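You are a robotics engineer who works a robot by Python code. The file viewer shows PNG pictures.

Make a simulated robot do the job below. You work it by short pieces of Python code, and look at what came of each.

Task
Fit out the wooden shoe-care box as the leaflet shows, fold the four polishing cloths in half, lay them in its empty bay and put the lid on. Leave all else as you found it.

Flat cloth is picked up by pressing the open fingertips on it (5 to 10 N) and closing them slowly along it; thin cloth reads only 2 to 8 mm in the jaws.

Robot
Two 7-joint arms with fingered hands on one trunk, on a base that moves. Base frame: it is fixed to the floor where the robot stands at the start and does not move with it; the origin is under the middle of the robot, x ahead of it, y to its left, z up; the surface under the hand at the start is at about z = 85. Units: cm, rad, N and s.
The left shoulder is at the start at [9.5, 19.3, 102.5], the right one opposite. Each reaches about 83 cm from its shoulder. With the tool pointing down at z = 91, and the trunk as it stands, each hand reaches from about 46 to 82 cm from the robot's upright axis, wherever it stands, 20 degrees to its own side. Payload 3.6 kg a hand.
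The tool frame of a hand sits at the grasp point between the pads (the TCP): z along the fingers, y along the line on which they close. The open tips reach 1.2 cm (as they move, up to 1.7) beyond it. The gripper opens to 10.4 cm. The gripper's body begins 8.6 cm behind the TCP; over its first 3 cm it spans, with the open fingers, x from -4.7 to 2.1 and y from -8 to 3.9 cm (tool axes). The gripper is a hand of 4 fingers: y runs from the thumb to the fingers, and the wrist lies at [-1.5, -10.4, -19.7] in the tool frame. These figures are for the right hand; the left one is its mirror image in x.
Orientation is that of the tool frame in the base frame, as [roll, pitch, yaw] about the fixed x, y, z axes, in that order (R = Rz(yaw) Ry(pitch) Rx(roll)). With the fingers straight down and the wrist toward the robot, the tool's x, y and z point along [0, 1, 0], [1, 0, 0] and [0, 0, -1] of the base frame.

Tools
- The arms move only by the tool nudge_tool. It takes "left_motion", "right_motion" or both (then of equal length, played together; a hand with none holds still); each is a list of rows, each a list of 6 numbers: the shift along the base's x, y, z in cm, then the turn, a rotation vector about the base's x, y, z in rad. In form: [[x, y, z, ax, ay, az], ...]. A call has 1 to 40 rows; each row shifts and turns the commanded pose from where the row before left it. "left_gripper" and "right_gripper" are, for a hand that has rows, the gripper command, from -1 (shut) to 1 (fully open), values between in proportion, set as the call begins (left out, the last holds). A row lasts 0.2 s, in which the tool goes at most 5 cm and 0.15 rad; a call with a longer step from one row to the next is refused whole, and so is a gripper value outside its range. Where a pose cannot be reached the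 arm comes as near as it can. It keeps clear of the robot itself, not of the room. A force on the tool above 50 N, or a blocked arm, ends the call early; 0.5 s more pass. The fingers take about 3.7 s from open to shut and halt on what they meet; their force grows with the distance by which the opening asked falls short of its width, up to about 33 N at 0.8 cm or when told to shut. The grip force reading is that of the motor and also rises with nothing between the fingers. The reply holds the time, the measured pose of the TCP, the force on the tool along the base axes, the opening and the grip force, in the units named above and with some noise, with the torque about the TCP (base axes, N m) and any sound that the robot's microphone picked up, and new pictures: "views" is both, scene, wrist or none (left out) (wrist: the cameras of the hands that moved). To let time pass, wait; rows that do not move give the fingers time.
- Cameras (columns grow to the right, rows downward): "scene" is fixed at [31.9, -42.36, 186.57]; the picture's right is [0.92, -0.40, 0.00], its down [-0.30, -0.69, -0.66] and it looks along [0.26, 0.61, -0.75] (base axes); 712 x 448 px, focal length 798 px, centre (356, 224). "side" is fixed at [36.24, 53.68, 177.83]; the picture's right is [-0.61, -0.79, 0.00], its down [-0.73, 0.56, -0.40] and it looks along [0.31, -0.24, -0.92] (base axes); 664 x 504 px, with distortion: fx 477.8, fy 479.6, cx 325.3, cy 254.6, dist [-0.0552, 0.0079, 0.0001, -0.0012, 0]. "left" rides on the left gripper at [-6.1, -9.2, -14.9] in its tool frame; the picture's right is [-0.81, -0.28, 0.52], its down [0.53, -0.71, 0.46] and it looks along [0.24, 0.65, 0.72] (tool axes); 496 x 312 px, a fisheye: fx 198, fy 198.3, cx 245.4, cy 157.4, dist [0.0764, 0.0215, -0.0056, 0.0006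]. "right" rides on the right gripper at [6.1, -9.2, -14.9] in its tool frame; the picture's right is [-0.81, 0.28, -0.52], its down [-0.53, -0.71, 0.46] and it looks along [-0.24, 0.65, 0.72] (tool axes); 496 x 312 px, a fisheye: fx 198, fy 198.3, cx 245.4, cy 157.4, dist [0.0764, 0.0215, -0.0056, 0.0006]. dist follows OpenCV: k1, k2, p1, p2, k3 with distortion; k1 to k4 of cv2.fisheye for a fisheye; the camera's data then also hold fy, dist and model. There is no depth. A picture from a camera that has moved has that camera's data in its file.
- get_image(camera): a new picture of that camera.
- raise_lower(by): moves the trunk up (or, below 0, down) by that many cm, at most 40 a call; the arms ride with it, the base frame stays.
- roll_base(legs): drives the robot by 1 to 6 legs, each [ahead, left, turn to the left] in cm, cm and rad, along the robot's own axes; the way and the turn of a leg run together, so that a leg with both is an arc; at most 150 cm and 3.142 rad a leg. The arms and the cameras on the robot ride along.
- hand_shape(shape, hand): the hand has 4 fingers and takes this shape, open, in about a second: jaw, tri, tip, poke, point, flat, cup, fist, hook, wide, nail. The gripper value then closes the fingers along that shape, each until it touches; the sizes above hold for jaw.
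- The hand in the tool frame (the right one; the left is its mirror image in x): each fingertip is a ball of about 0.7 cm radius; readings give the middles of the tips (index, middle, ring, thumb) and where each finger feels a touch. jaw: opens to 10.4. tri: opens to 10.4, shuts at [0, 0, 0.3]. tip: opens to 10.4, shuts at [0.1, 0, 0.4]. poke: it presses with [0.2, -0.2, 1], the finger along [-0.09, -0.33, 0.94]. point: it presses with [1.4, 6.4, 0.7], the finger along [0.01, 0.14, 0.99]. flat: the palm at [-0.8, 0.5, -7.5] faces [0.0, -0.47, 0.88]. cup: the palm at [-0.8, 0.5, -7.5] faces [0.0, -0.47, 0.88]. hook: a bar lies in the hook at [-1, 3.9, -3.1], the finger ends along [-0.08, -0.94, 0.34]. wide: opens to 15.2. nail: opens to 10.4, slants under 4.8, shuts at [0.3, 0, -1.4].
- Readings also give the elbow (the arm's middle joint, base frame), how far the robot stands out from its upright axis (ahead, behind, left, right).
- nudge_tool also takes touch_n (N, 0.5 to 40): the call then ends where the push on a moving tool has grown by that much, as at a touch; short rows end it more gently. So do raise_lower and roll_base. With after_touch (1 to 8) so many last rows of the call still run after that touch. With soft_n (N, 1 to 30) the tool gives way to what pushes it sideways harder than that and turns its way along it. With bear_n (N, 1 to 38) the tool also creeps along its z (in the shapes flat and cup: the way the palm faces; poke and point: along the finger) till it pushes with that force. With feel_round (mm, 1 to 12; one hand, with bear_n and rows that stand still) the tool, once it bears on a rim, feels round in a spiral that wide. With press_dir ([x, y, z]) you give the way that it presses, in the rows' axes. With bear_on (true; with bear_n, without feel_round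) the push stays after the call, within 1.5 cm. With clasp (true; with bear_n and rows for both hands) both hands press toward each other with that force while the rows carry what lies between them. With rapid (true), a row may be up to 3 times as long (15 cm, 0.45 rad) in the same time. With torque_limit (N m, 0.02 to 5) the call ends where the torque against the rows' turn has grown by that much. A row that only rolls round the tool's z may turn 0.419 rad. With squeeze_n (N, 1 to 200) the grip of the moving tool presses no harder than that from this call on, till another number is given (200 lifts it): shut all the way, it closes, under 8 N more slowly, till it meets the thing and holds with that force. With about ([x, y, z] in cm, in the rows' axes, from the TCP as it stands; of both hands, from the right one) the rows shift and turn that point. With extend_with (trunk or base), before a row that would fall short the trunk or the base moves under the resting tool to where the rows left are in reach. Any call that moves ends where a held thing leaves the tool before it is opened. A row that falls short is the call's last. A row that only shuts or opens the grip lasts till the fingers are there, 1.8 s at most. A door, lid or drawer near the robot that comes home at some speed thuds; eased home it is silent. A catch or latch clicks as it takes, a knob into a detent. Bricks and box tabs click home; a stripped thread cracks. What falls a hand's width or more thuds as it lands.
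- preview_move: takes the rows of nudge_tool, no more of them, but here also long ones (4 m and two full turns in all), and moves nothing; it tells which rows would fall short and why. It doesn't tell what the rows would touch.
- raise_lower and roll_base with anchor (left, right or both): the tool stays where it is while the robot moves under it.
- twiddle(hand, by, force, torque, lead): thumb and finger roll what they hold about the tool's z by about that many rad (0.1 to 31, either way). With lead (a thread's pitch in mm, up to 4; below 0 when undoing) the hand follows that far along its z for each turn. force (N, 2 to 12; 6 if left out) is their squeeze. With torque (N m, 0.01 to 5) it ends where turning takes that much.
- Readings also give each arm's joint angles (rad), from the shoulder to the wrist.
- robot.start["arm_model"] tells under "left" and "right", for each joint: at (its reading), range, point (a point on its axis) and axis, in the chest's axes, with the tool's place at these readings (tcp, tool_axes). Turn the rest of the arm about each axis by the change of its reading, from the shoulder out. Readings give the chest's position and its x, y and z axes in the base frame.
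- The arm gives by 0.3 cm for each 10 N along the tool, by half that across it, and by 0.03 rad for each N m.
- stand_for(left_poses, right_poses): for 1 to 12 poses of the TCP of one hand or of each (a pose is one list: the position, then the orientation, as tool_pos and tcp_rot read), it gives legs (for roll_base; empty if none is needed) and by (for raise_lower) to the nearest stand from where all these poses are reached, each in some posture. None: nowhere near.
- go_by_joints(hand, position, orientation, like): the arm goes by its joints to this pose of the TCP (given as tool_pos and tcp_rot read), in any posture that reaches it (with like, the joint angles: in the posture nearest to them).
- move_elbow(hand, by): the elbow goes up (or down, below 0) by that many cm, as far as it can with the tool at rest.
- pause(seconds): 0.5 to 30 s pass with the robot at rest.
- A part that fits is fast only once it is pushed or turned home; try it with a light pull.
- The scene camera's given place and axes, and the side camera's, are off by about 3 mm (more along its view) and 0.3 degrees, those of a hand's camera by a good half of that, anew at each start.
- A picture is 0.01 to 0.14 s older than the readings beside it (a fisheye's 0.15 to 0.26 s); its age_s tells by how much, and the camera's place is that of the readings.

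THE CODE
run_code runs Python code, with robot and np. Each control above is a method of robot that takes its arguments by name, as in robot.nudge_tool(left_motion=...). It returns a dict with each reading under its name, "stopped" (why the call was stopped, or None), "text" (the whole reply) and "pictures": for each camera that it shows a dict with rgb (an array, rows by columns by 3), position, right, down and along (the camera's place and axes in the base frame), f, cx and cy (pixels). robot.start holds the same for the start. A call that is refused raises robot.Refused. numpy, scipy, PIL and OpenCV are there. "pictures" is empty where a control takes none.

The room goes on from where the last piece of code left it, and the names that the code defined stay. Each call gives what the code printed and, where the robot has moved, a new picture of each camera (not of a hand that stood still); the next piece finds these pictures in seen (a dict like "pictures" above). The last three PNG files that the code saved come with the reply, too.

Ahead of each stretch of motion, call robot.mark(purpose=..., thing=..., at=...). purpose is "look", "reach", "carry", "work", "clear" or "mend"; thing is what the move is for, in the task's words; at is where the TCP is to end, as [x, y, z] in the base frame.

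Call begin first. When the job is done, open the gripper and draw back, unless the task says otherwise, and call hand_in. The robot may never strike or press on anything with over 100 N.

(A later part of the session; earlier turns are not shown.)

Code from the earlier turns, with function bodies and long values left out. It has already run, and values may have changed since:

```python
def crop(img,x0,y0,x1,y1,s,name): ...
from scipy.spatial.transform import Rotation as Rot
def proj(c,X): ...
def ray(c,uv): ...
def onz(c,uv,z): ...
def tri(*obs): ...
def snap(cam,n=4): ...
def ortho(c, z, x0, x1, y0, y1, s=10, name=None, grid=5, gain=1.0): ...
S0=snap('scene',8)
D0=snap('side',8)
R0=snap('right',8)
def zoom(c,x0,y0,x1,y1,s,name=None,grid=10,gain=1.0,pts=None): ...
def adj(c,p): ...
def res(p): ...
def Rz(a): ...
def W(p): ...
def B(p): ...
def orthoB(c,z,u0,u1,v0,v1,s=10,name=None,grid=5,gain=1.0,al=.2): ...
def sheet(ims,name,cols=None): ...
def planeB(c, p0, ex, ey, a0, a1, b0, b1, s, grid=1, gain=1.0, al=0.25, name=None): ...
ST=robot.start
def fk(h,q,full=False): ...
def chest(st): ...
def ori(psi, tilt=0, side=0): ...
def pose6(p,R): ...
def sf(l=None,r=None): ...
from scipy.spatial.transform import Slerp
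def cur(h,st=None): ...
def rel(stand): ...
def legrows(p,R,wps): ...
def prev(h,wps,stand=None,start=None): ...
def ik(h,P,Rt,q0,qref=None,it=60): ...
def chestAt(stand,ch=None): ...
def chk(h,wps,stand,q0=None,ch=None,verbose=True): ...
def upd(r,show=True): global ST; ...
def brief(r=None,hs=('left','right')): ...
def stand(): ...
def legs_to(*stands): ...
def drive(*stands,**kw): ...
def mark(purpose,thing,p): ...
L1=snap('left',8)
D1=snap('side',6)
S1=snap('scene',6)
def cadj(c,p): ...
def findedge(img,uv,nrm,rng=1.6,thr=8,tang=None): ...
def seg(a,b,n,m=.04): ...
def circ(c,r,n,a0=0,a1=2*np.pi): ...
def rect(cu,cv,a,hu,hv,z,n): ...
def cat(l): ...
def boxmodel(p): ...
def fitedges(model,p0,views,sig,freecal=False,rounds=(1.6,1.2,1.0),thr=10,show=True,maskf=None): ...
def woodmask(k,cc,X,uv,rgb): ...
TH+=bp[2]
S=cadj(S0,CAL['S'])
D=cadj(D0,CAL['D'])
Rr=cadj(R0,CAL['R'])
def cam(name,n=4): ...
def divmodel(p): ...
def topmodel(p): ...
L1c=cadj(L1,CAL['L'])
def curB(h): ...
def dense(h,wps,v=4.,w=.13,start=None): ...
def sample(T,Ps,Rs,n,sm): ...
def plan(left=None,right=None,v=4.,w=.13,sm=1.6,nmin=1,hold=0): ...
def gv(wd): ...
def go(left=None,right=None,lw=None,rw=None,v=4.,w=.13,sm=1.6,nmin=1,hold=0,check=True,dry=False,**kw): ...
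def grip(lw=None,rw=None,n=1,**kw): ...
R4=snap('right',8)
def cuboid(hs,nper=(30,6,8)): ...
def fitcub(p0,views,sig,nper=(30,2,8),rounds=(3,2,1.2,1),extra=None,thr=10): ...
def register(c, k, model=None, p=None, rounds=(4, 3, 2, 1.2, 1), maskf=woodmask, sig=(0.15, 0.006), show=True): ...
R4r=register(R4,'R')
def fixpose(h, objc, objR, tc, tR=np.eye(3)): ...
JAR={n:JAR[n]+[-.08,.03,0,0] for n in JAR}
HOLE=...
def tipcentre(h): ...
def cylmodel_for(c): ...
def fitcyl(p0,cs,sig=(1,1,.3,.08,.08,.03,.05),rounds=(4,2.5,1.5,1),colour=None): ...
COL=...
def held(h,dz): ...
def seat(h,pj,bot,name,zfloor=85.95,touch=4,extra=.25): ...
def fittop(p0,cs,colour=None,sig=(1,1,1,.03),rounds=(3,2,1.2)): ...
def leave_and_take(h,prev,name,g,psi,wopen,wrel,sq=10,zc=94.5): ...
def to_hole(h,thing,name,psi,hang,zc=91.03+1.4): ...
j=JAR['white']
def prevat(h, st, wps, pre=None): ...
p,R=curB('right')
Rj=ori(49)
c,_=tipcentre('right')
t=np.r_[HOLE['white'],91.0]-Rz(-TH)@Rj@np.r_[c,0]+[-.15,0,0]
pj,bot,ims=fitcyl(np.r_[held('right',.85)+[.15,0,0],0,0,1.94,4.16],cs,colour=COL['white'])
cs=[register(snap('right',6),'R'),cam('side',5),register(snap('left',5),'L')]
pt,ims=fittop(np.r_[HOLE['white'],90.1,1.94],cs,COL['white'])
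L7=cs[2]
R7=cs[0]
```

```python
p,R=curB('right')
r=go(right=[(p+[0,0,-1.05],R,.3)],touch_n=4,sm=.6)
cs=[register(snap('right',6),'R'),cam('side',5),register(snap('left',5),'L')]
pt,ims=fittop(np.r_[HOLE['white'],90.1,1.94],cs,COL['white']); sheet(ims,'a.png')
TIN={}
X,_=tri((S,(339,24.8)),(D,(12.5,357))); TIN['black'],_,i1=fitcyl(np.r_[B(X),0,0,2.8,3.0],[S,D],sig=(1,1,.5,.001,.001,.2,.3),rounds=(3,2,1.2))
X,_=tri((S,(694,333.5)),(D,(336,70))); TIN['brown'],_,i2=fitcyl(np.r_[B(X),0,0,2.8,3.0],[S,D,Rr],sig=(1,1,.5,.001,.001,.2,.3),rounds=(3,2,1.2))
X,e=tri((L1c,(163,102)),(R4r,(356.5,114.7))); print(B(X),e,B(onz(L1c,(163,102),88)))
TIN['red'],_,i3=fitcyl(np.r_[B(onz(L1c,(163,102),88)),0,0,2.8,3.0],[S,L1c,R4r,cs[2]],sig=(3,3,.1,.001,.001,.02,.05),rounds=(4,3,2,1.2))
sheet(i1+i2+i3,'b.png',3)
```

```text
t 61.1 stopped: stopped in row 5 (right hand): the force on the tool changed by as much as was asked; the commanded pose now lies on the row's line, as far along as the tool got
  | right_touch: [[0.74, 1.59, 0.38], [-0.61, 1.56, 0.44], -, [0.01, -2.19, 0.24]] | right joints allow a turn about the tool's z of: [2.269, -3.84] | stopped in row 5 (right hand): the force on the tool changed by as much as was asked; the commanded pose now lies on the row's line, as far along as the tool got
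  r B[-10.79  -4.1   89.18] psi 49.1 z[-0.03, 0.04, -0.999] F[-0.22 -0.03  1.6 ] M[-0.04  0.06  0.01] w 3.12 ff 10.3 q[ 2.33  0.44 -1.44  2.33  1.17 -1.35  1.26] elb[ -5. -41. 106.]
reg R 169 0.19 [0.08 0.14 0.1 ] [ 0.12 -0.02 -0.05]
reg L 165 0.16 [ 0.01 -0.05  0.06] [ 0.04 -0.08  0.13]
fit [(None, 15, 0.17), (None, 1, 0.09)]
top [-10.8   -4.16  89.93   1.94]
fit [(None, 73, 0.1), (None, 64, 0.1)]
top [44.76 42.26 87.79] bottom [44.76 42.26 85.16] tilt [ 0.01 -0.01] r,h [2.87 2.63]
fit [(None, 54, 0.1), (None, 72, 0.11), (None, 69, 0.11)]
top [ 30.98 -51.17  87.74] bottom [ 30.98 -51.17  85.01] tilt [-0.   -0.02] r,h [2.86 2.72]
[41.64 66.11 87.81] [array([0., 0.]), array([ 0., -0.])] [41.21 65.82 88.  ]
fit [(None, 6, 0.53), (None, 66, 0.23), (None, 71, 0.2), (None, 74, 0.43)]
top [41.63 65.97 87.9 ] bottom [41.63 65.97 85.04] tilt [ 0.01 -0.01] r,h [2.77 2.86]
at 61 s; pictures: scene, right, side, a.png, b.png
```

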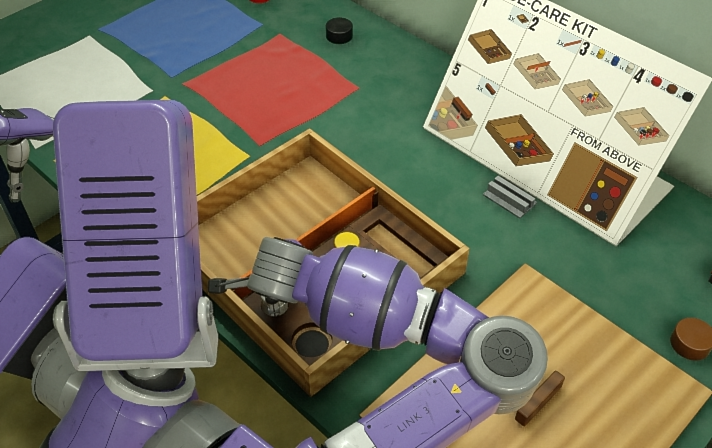

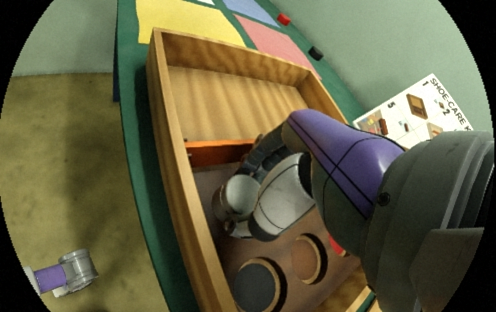

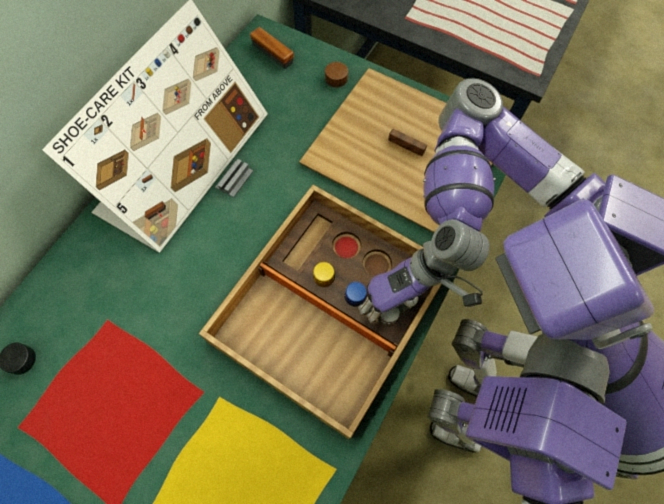

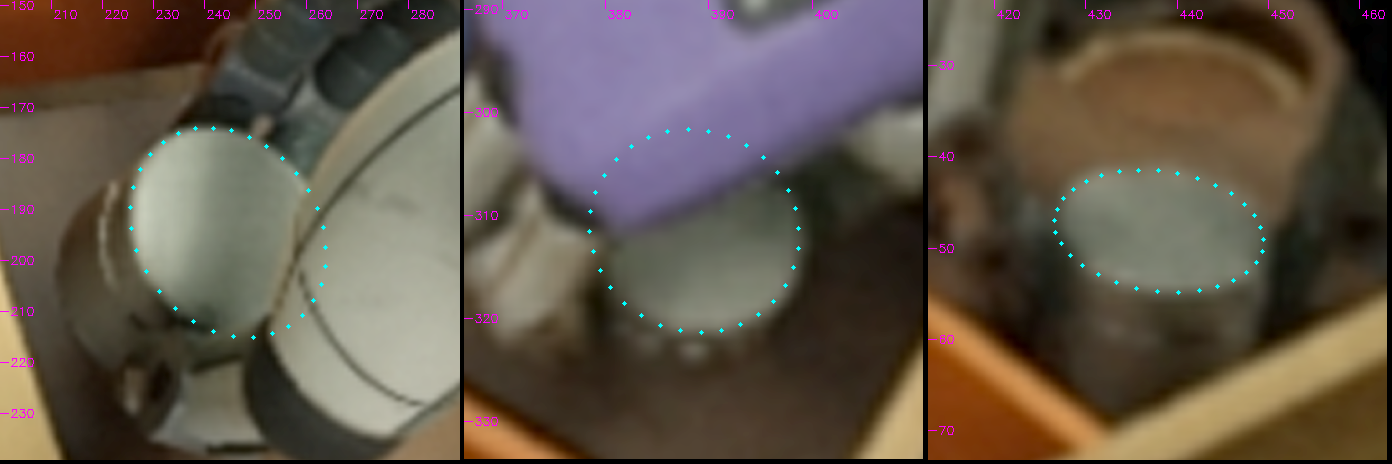

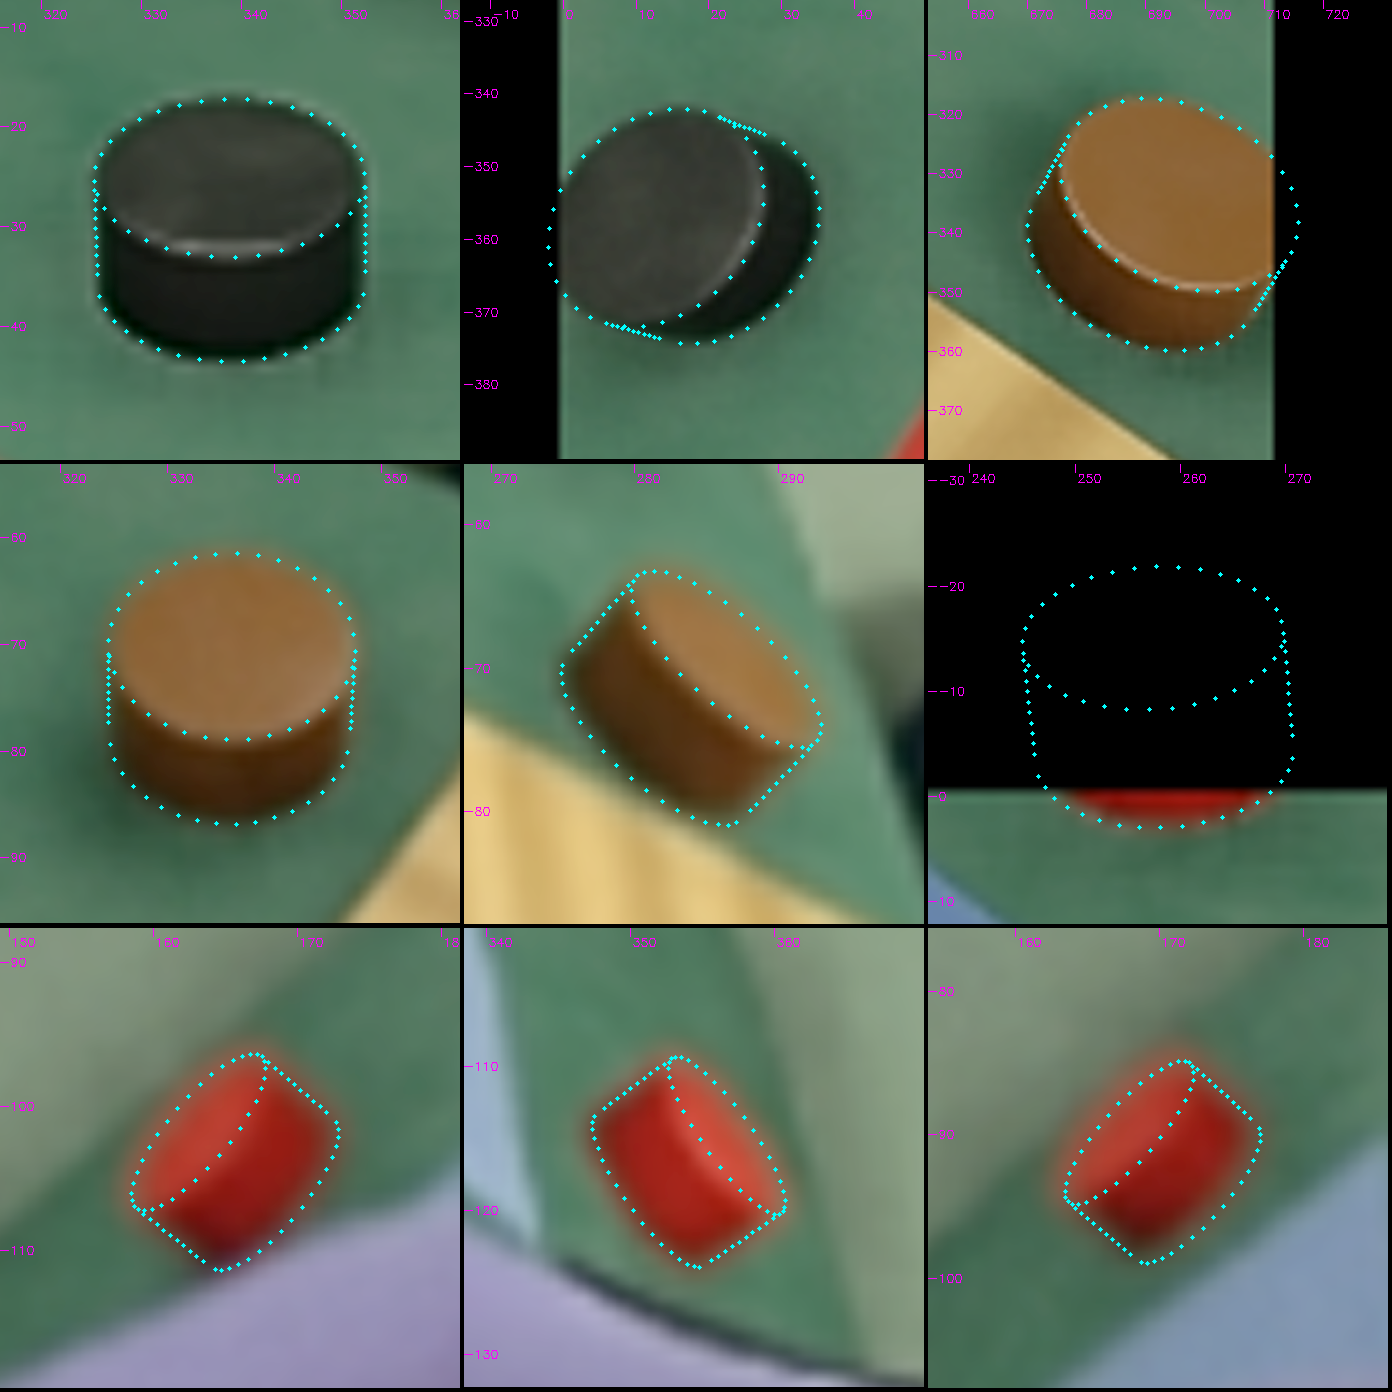

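```python
cp1=np.array([33.63, 9.32, 103.74]); cR1=np.array([[0.7069, 0.38, -0.5965], [-0.4735, 0.8808, 0.0], [0.5254, 0.2825, 0.8026]]).T
pts=[]
for s_ in(-10,-20,-30):
    pts.append(circ([0,0,s_],10,40)[0]@cR1.T+cp1)
pts.append(seg([0,0,10],[0,0,-40],26,0)[0]@cR1.T+cp1)
zoom(D1,400,230,664,504,4,'a.png',pts=proj(D,np.vstack(pts)),gain=1.3)
zoom(S1,60,280,400,448,4,'b.png',pts=proj(S,np.vstack(pts)),gain=1.3)
# table front edge
for uv in[(525,131),(470,236),(400,371),(370,447)]: print(B(onz(D,uv,85)))
orthoB(S,85,-30,62,15,105,11,'c.png')
```

```text
[-15.92 -62.57  85.  ]
[-16.97 -29.89  85.  ]
[-18.39   3.29  85.  ]
[-20.61  18.11  85.  ]
at 61 s; pictures: a.png, b.png, c.png
```

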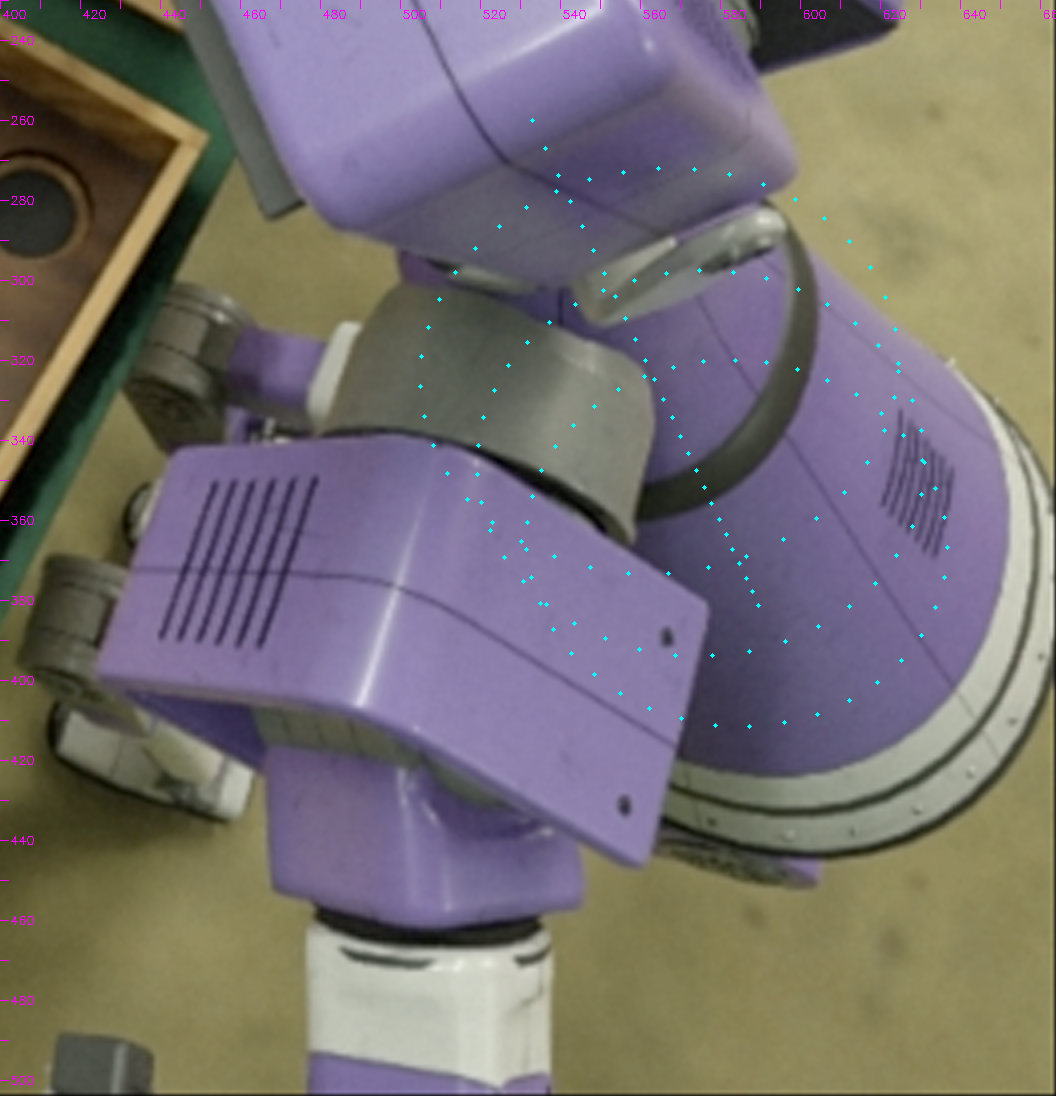

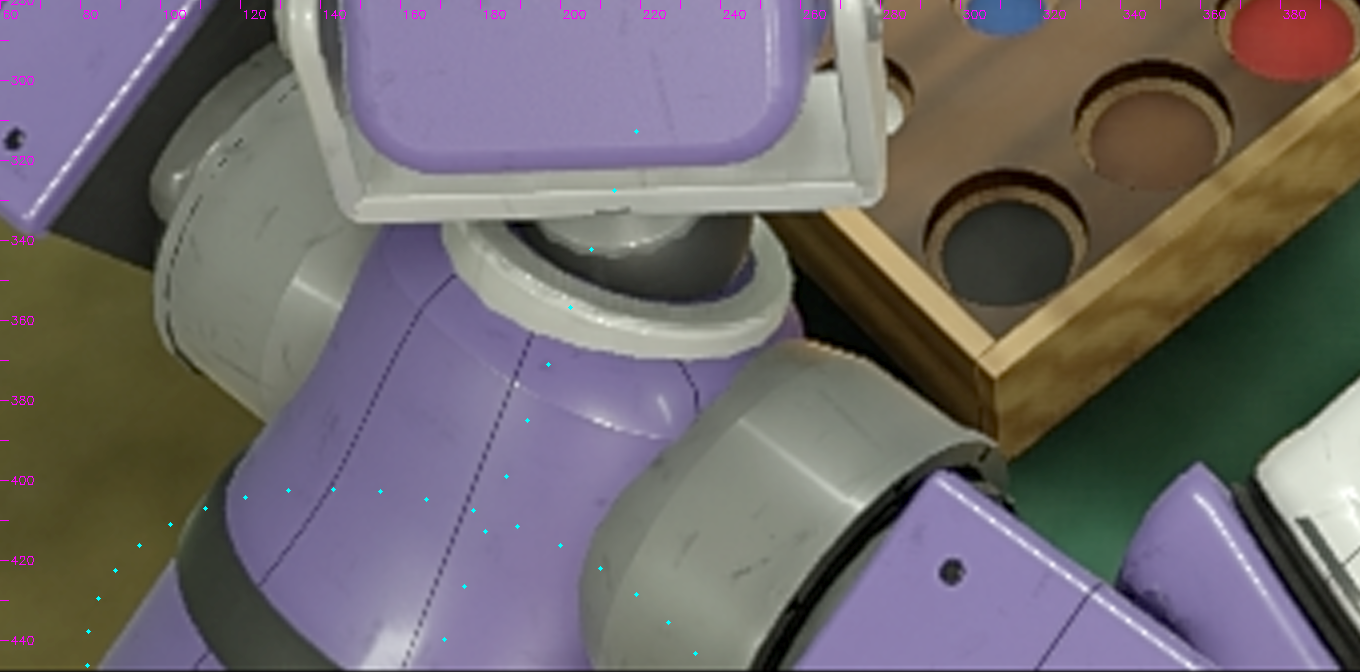

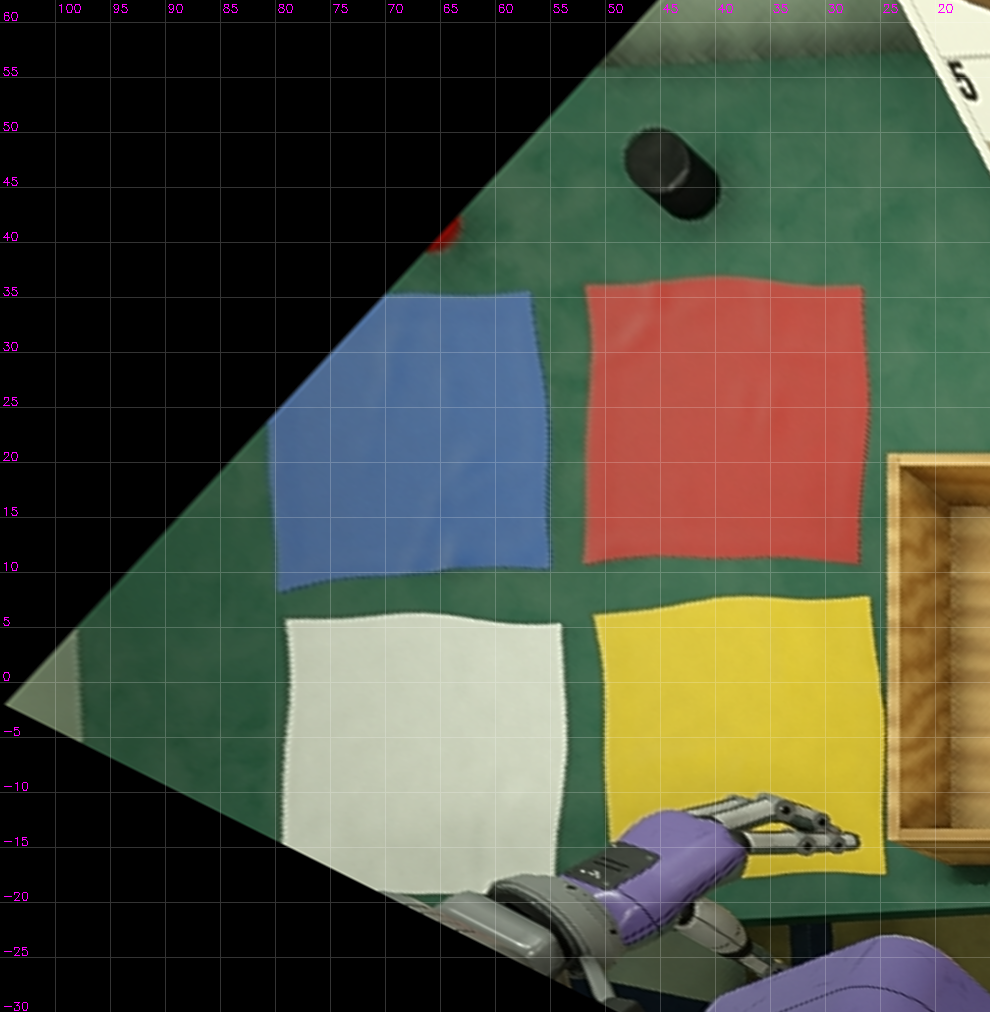

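```python
zoom(L7,60,150,330,312,4,'a.png',gain=1.4); zoom(R7,0,0,400,130,3.5,'b.png',gain=1.3); zoom(R4,150,0,496,140,4,'c.png',gain=1.3)
for uv in[(212,275),(210,300)]: print('L floor',B(onz(L7,uv,0)))
for uv in[(25,74),(60,74),(105,73)]: print('R floor',B(onz(R7,uv,0)))
```

```text
L floor [-19.98 118.08   0.  ]
L floor [-36.7  121.94   0.  ]
R floor [-84.8  120.82   0.  ]
R floor [-60.07 119.98   0.  ]
R floor [-28.58 121.7    0.  ]
at 61 s; pictures: a.png, b.png, c.png
```

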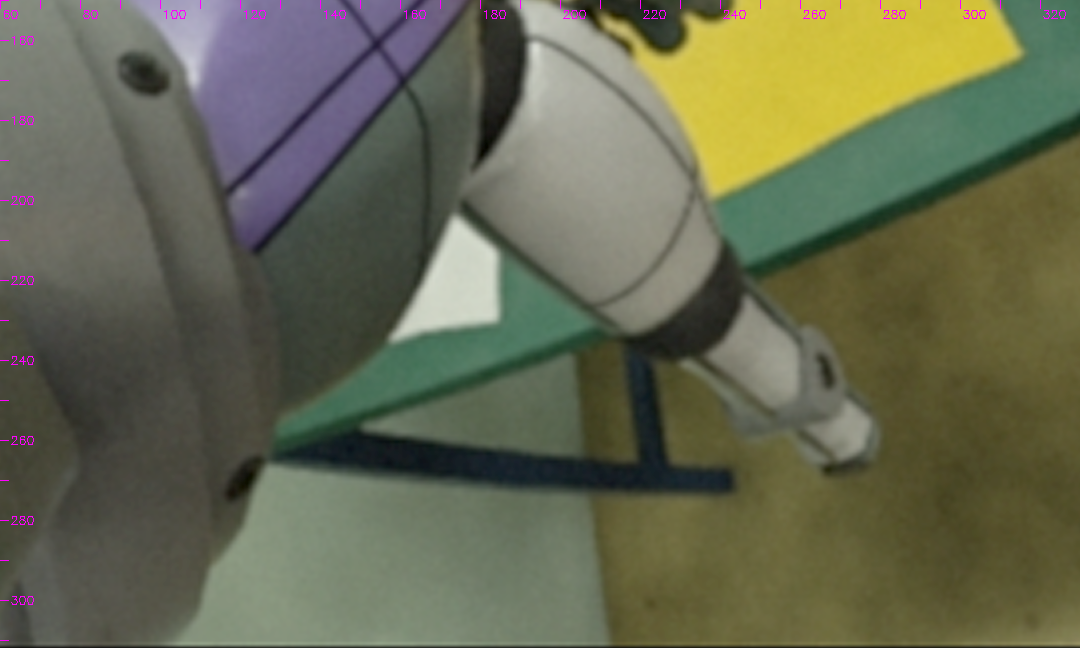

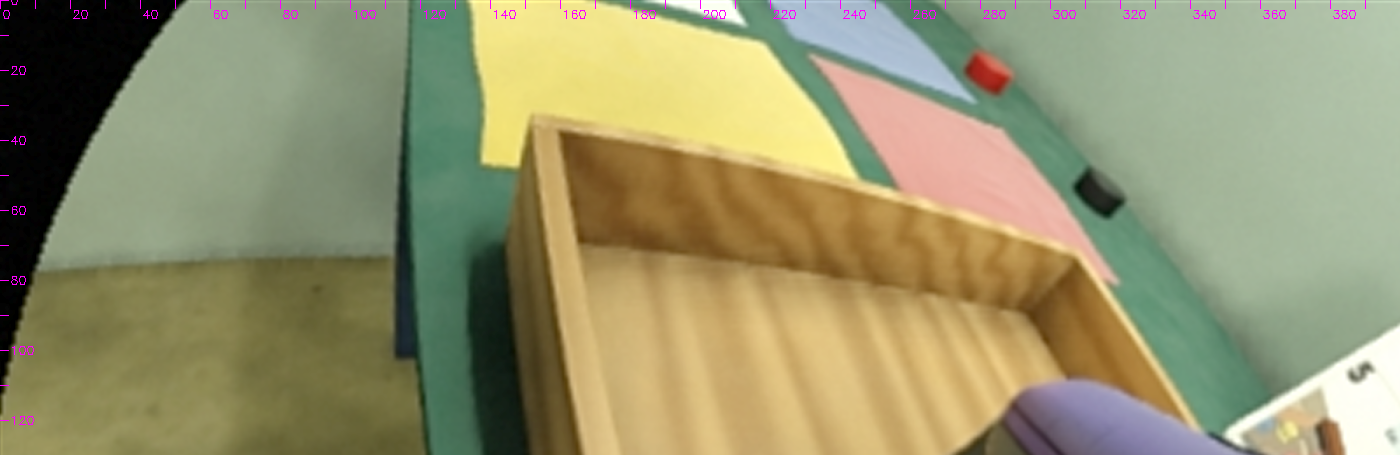

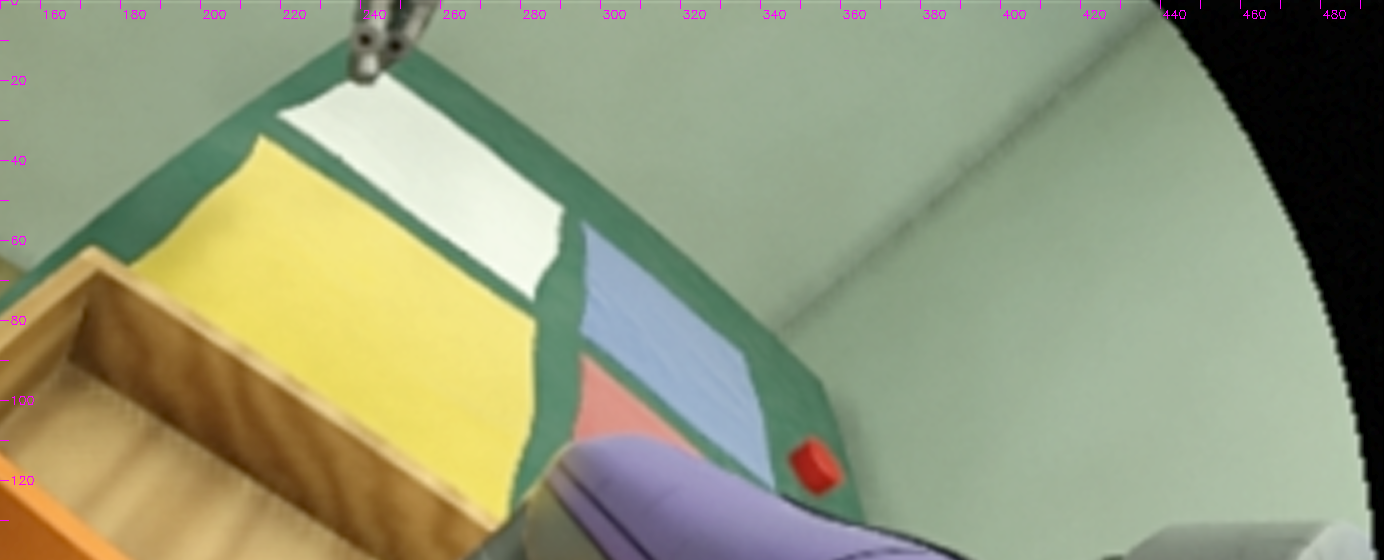

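```python
def simpath(h,wps,st,q0=None,start=None,every=4,ch=None,pr=True):
    T,Ps,Rs=dense(h,wps,start=start); n=int(T[-1]*2)+1; s=np.linspace(0,T[-1],n+1)
    P=np.stack([np.interp(s,T,Ps[:,i]) for i in range(3)],1); Q=Slerp(T,Rot.from_matrix(Rs))(s).as_matrix()
    cp,cR=chestAt(st,ch); q=np.array(q0 if q0 is not None else ST[h+'_joint angles'])
    for i,(p,R) in enumerate(zip(P,Q)):
        q,e,pts=ik(h,cR.T@(W(p)-cp),cR.T@R,q)
        if pr and(i%every==0 or i==n): print(p.round(0),'q',q,'err %.1f'%e,'elbow',B(cR@pts[3]+cp).round(0))
    return q
st=stand()
simpath('left',[([5,12,100],ori(-10)),([25,6,98],ori(0))],st)
go(left=[([5,12,100],ori(-10)),([22,6,98],ori(0))],dry=True)
cp,cR=chestAt(st)
qL,e,pts=ik('left',cR.T@(W([8,8,99])-cp),cR.T@ori(0),[2.4,.5,-1.45,1.6,1.3,-1.4,.9]); print(qL,e,B(cR@pts[3]+cp))
q0=np.array(ST['left_joint angles'])
for s_ in np.linspace(0,1,11):
    q=q0+(qL-q0)*s_; p,R,pts,_=fk('left',q,True); print(B(cR@p+cp).round(0),'elbow',B(cR@pts[3]+cp).round(0),'wrist',B(cR@pts[5]+cp).round(0))
```

```text
[-26.  31. 100.] q [-0.51  1.12  2.01  2.21  1.79 -1.7   0.22] err 0.0 elbow [-57.  31.  99.]
[-19.  27. 100.] q [-0.56  1.32  1.96  2.24  1.74 -1.61  0.38] err 0.0 elbow [-52.  33. 102.]
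[-13.  23. 100.] q [-0.61  1.56  1.91  2.19  1.66 -1.54  0.5 ] err 0.0 elbow [-45.  35. 104.]
[ -6.  18. 100.] q [-0.65  1.8   1.87  2.08  1.58 -1.48  0.55] err 0.0 elbow [-38.  35. 106.]
[  1.  14. 100.] q [-0.68  2.03  1.83  1.91  1.51 -1.43  0.54] err 0.0 elbow [-31.  32. 107.]
[  8.  11. 100.] q [-0.7   2.26  1.79  1.67  1.45 -1.39  0.51] err 0.0 elbow [-24.  29. 108.]
[16.  9. 99.] q [-0.71  2.5   1.75  1.35  1.38 -1.34  0.49] err 0.0 elbow [-19.  24. 109.]
[23.  7. 98.] q [-0.66  2.57  1.57  0.96  1.46 -1.21  0.43] err 11.4 elbow [-18.  22. 110.]
[25.  6. 98.] q [-0.67  2.57  1.57  0.87  1.45 -1.2   0.42] err 15.2 elbow [-18.  22. 110.]
PREVIEW 16 rows: left hand would fall short: row 15, 16 (row 15: joint 2 at its end (1 is at the shoulder); short by 3.4 cm and 0.035 rad; another posture of the arm reaches the last pose; with extend_with the robot looks for a place from which the rows are in reach)
left fingertips at the last pose, as now bent (base frame): [[82.6, 50.3, 97.7], [82.1, 52.0, 97.6], [81.7, 53.6, 98.0], [71.4, 47.0, 97.8]]
[ 2.47  0.81 -1.4   1.74  1.35 -1.44  0.79] 7.73301290932534e-07 [-22.82  27.61 108.98]
[-27.  31. 100.] elbow [-58.  31.  99.] wrist [-37.  31. 120.]
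[-24.  31.  97.] elbow [-56.  31.  95.] wrist [-36.  34. 116.]
[-21.  30.  94.] elbow [-53.  31.  91.] wrist [-33.  36. 112.]
[-16.  27.  93.] elbow [-48.  31.  88.] wrist [-29.  36. 109.]
[-11.  24.  92.] elbow [-43.  31.  87.] wrist [-23.  35. 107.]
[-6. 19. 92.] elbow [-38.  31.  87.] wrist [-17.  32. 107.]
[-2. 14. 94.] elbow [-32.  30.  89.] wrist [-12.  27. 109.]
[ 1. 10. 95.] elbow [-28.  30.  93.] wrist [ -7.  22. 111.]
[ 4.  7. 96.] elbow [-25.  29.  97.] wrist [ -5.  17. 114.]
[ 6.  6. 97.] elbow [-23.  29. 103.] wrist [ -3.  12. 117.]
[ 8.  8. 99.] elbow [-23.  28. 109.] wrist [ -2.  10. 119.]
at 61 s; pictures: scene, side
```

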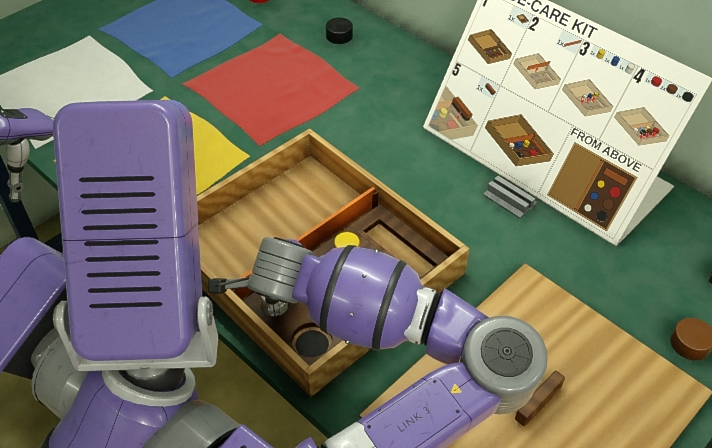

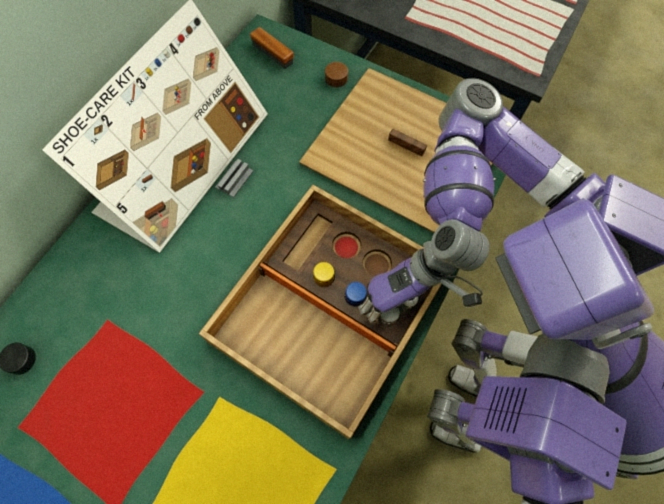

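```python
p,R=curB('right')
mark('clear','white jar',p+[0,0,5]); grip(rw=5.2)
mark('reach','black tin',[TIN['black'][0],TIN['black'][1],87.4])
go(right=[(p+[0,0,3.5],R,2),(p+[3,-1,7.5],R,3),([10,-18,98],ori(14))],rw=None)
cp,cR=chestAt(stand())
for tg in([4,17,104],[0,22,106]):
    qL,e,pts=ik('left',cR.T@(W(tg)-cp),cR.T@ori(3),[2.3,.8,-1.45,1.6,1.3,-1.4,.9]); print(qL,e,B(cR@pts[3]+cp))
    for s_ in np.linspace(0,1,7):
        q=q0+(qL-q0)*s_; p,R,pts,_=fk('left',q,True); print(B(cR@p+cp).round(0),'elbow',B(cR@pts[3]+cp).round(0),'wrist',B(cR@pts[5]+cp).round(0))
for st in[(-37,54,7),(-36,54,7),(-37,53,9)]:
    print(st)
    chk('right',[([44.76,42.26,87.4],ori(9)),([44.76,42.26,92],ori(9))],st,[2.3,.3,-1.5,.9,1.3,-1.1,.6]);chk('left',[([41.63,66,87.4],ori(0)),([41.63,66,92],ori(0))],st,[2.3,.3,-1.5,.9,1.3,-1.1,.6])
```

```text
t 62.5 stopped: None
  | left_mean force: [-0.05, -0.21, -0.12] | right_mean force: [-0.07, -0.06, 0.88] | right joints allow a turn about the tool's z of: [2.269, -3.84]
  r B[-10.78  -4.09  89.15] psi 49.1 z[-0.03, 0.04, -0.999] F[-0.07 -0.19  0.5 ] M[-0.    0.02  0.01] w 5.20 ff 0.2 q[ 2.33  0.44 -1.44  2.33  1.17 -1.35  1.26] elb[ -5. -41. 106.]
t 65.2 stopped: None
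  | right joints allow a turn about the tool's z of: [2.094, -2.269]
  r B[  9.98 -18.06  98.  ] psi 13.8 z[-0.001, -0.002, -1.0] F[-0.16  0.16  0.  ] M[-0.02 -0.   -0.01] w 5.23 ff 0.1 q[ 2.47  0.7  -1.41  1.85  1.29 -1.51  1.05] elb[ -9. -48. 110.]
[ 2.54  1.   -1.32  1.71  1.45 -1.54  0.61] 1.8978930003272784e-06 [-28.12  30.91 109.46]
[-27.  31. 100.] elbow [-58.  31.  99.] wrist [-37.  31. 120.]
[-22.  30.  96.] elbow [-53.  31.  93.] wrist [-34.  35. 114.]
[-15.  27.  94.] elbow [-46.  32.  89.] wrist [-27.  36. 111.]
[-8. 21. 95.] elbow [-38.  32.  90.] wrist [-19.  33. 111.]
[-2. 16. 98.] elbow [-32.  32.  94.] wrist [-12.  27. 115.]
[  2.  14. 100.] elbow [-28.  32. 101.] wrist [ -8.  21. 119.]
[  4.  17. 104.] elbow [-28.  31. 109.] wrist [ -7.  18. 124.]
[ 2.58  1.14 -1.28  1.72  1.52 -1.6   0.49] 1.7596685261739898e-07 [-32.06  32.69 109.03]
[-27.  31. 100.] elbow [-58.  31.  99.] wrist [-37.  31. 120.]
[-22.  30.  97.] elbow [-53.  32.  93.] wrist [-34.  35. 115.]
[-15.  27.  96.] elbow [-46.  32.  91.] wrist [-27.  35. 113.]
[-9. 23. 97.] elbow [-39.  33.  92.] wrist [-20.  33. 114.]
[ -4.  19. 100.] elbow [-34.  33.  96.] wrist [-14.  28. 117.]
[ -1.  19. 102.] elbow [-31.  33. 103.] wrist [-11.  25. 122.]
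[  0.  22. 106.] elbow [-32.  33. 109.] wrist [-11.  23. 126.]
(-37, 54, 7)
[44.76 42.26 87.4 ] q [ 2.27  0.16 -1.43  0.19  1.44 -1.01 -0.01] err 0.0 elbow [  6.  38. 105.]
[44.76 42.26 92.  ] q [ 2.34  0.23 -1.49  0.33  1.46 -1.09  0.08] err 0.8 elbow [  6.  36. 107.]
[41.63 66.   87.4 ] q [ 2.27 -0.07 -1.57  0.33  1.39 -1.02  0.34] err 2.0 elbow [  1.  73. 104.]
[41.63 66.   92.  ] q [ 2.35 -0.07 -1.59  0.33  1.45 -1.08  0.32] err 2.5 elbow [  1.  73. 107.]
(-36, 54, 7)
[44.76 42.26 87.4 ] q [ 2.26  0.33 -1.48  0.55  1.37 -1.04  0.21] err 0.0 elbow [  7.  32. 104.]
[44.76 42.26 92.  ] q [ 2.34  0.27 -1.45  0.43  1.4  -1.11  0.13] err 0.0 elbow [  7.  34. 107.]
[41.63 66.   87.4 ] q [ 2.28 -0.08 -1.54  0.31  1.37 -1.02  0.32] err 0.7 elbow [  2.  73. 105.]
[41.63 66.   92.  ] q [ 2.35 -0.07 -1.57  0.33  1.43 -1.09  0.32] err 1.4 elbow [  2.  73. 107.]
(-37, 53, 9)
[44.76 42.26 87.4 ] q [ 2.26  0.31 -1.47  0.46  1.39 -1.03  0.17] err 0.0 elbow [  6.  33. 105.]
[44.76 42.26 92.  ] q [ 2.35  0.2  -1.43  0.23  1.43 -1.09  0.03] err 0.0 elbow [  6.  37. 107.]
[41.63 66.   87.4 ] q [ 2.26 -0.09 -1.56  0.33  1.39 -1.01  0.32] err 2.7 elbow [  0.  73. 104.]
[41.63 66.   92.  ] q [ 2.34 -0.09 -1.58  0.33  1.45 -1.07  0.31] err 3.2 elbow [  0.  73. 107.]
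at 65 s; pictures: scene, right, side
```

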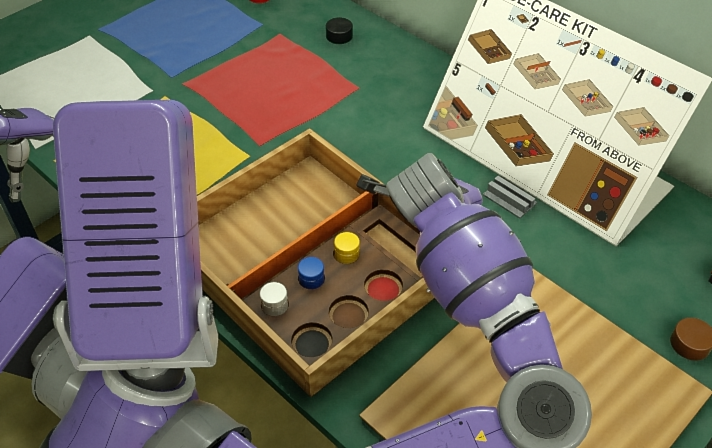

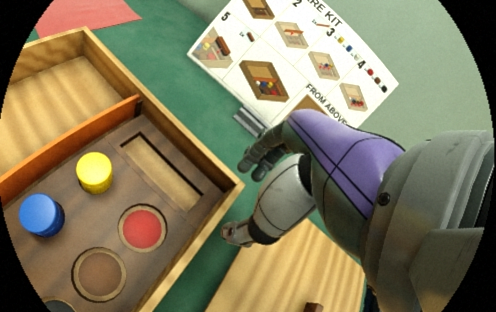

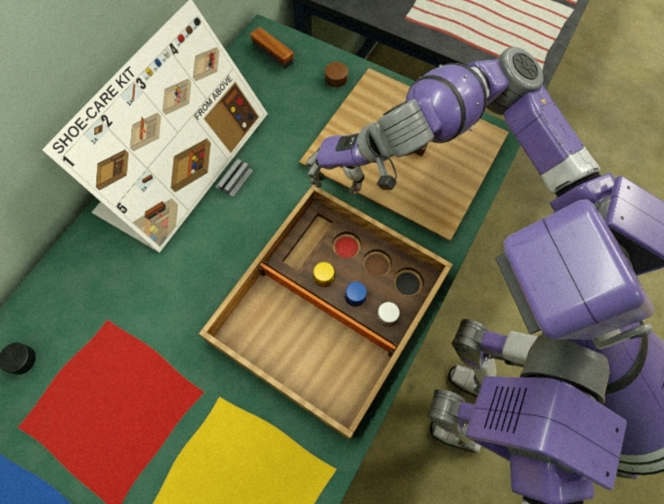

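```python
mark('reach','red tin',[TIN['red'][0],TIN['red'][1],87.4])
ps=pose6([0,21,106],ori(3))
r=upd(robot.go_by_joints(hand='left',position=ps[:3],orientation=ps[3:],like=[2.58,1.12,-1.28,1.72,1.52,-1.6,0.49]))
r=upd(robot.hand_shape(shape='tri',hand='left')); print(r['left_fingertips'],r['stands out'])
```

```text
t 70.7 stopped: None
  l B[ -0.01  21.03 105.99] psi 2.9 z[0.001, -0.003, -1.0] F[-0.04 -0.41  0.  ] M[ 0.05 -0.02  0.03] w 10.37 ff 0.0 q[ 2.51  1.13 -1.18  1.76  1.5  -1.64  0.52] elb[-31.  33. 108.]
  r B[  9.97 -18.03  97.97] psi 13.8 z[-0.001, -0.002, -1.0] F[ 0.09 -0.03  0.  ] M[0.   0.03 0.01] w 5.23 ff 0.1 q[ 2.47  0.7  -1.42  1.85  1.29 -1.51  1.05] elb[ -9. -48. 110.]
t 71.6 stopped: None
  l B[ -0.02  21.03 105.99] psi 2.9 z[0.001, -0.002, -1.0] F[-0.13 -0.38  0.  ] M[ 0.03 -0.02  0.02] w 10.22 ff 0.1 q[ 2.51  1.13 -1.18  1.76  1.5  -1.64  0.52] elb[-31.  33. 108.]
  r B[  9.96 -18.03  97.97] psi 13.8 z[-0.001, -0.002, -1.0] F[-0.03 -0.09  0.2 ] M[0.   0.03 0.01] w 5.23 ff 0.1 q[ 2.47  0.7  -1.42  1.85  1.29 -1.51  1.05] elb[ -9. -48. 110.]
[[-0.78, 5.74, 0.3], [0.88, 5.87, 0.35], [2.5, -0.7, -5.32], [0.02, -5.98, 0.22]] [64.0, 29.0, 54.0, 44.0]
at 72 s; pictures: scene, left, side
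```

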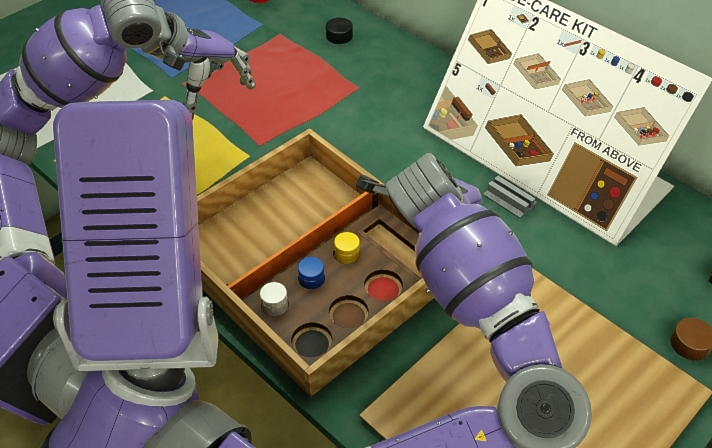

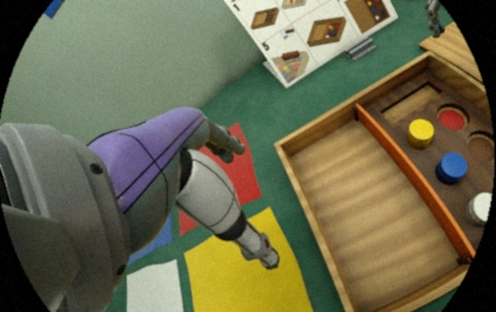

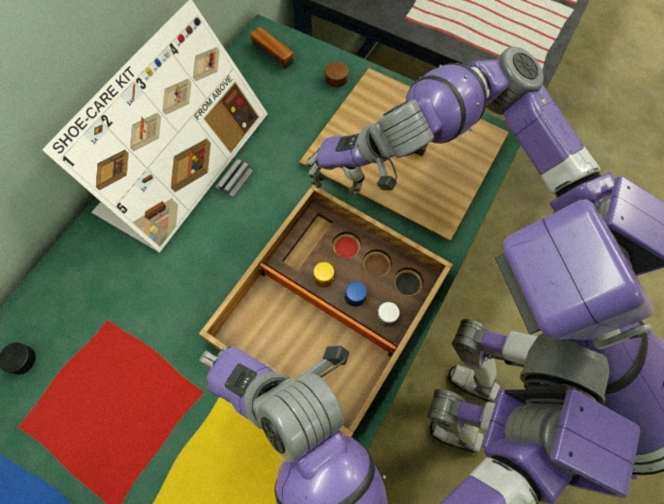

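```python
mark('reach','red and black tins',[TIN['red'][0],TIN['red'][1],87.4])
r=drive((-34.5,53.5,4.7))
```

```text
t 77.9 stopped: None
  l B[ 15.99  86.29 106.02] psi -0.7 z[0.002, -0.002, -1.0] F[-0.01 -0.32  0.3 ] M[0.05 0.01 0.02] w 10.22 ff 0.1 q[ 2.51  1.13 -1.18  1.76  1.5  -1.64  0.52] elb[-14. 100. 108.]
  r B[23.56 46.74 97.99] psi 10.2 z[-0.001, -0.002, -1.0] F[-0.36 -0.4   0.2 ] M[ 0.06 -0.01  0.02] w 5.23 ff 0.1 q[ 2.47  0.7  -1.42  1.85  1.29 -1.51  1.05] elb[  3.  18. 110.]
  stand [-34.32  51.52   4.76] chest [15.87, 76.46, 103.84] [64.0, 29.0, 54.0, 44.0]
at 78 s; pictures: scene, right, left, side
```

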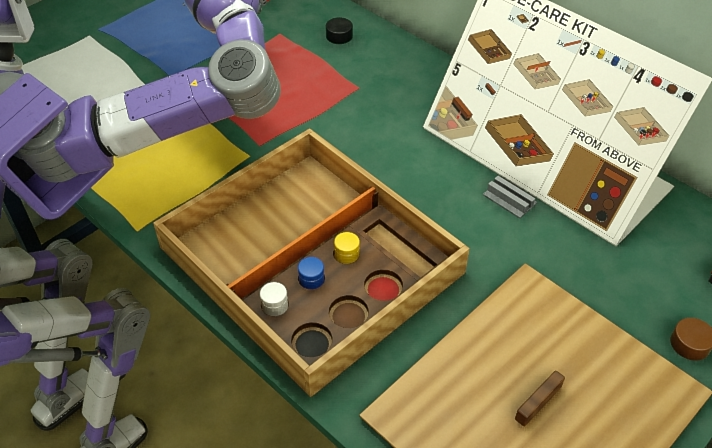

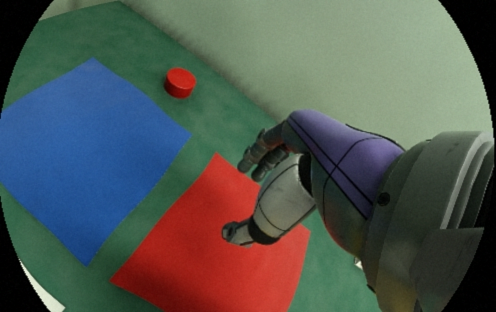

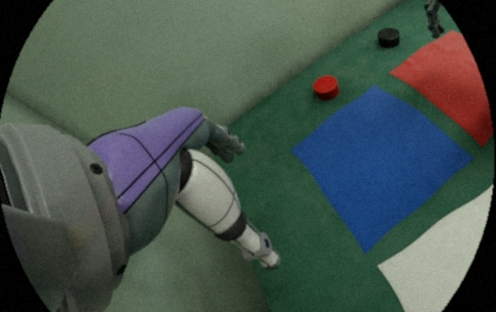

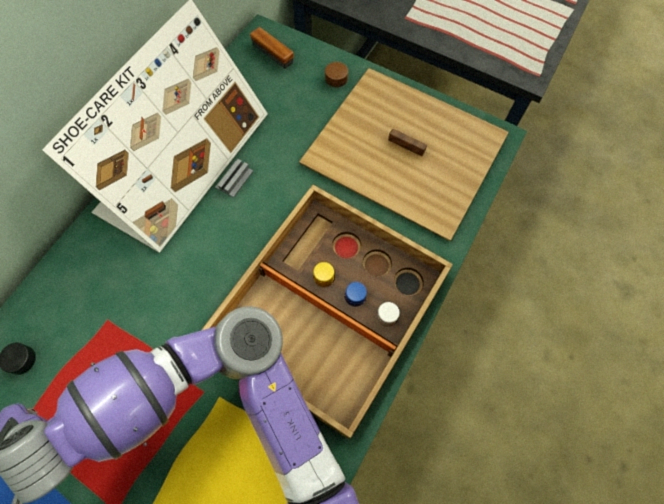

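```python
R8=cam('right',8);L8=cam('left',8);S8=cam('scene',6);D8=cam('side',6)
t1,_,i1=fitcyl(np.r_[TIN['red'][:2],87.72,0,0,2.86,2.7],[R8,L8],sig=(2,2,.2,.001,.001,.02,.03),rounds=(4,3,2,1.2))
t1a,_,_=fitcyl(np.r_[TIN['red'][:2],87.72,0,0,2.86,2.7],[L8],sig=(2,2,.01,.001,.001,.02,.03),rounds=(4,3,2,1.2))
t2,_,i2=fitcyl(np.r_[TIN['black'][:2],87.72,0,0,2.86,2.7],[L8],sig=(2,2,.01,.001,.001,.02,.03),rounds=(4,3,2,1.2))
sheet(i1+i2,'a.png')
gl=np.r_[t1[:2],87.4]; gr=np.r_[TIN['black'][:2],87.4]
Rl=ori(-4);Rr_=ori(8)
go(left=[(gl+[-6,2,9],Rl),(gl+[-.6,0,3.2],Rl,2),(gl,Rl)],right=[(gr+[-6,0,8],Rr_),(gr+[-.6,0,3.2],Rr_,2),(gr,Rr_)],dry=True)
zoom(S8,0,60,200,260,5,'b.png',gain=1.3)
```

```text
fit [(None, 72, 0.11), (None, 71, 0.21)]
top [41.6  65.65 87.98] bottom [41.6  65.65 85.31] tilt [ 0.01 -0.02] r,h [2.86 2.67]
fit [(None, 71, 0.19)]
top [41.91 65.52 87.72] bottom [41.91 65.52 85.04] tilt [-0.   -0.01] r,h [2.88 2.68]
fit [(None, 73, 0.11)]
top [44.79 41.77 87.72] bottom [44.79 41.77 85.03] tilt [-0. -0.] r,h [2.84 2.69]
PREVIEW 14 rows: every row is in reach
at 78 s; pictures: scene, side, a.png, b.png
```

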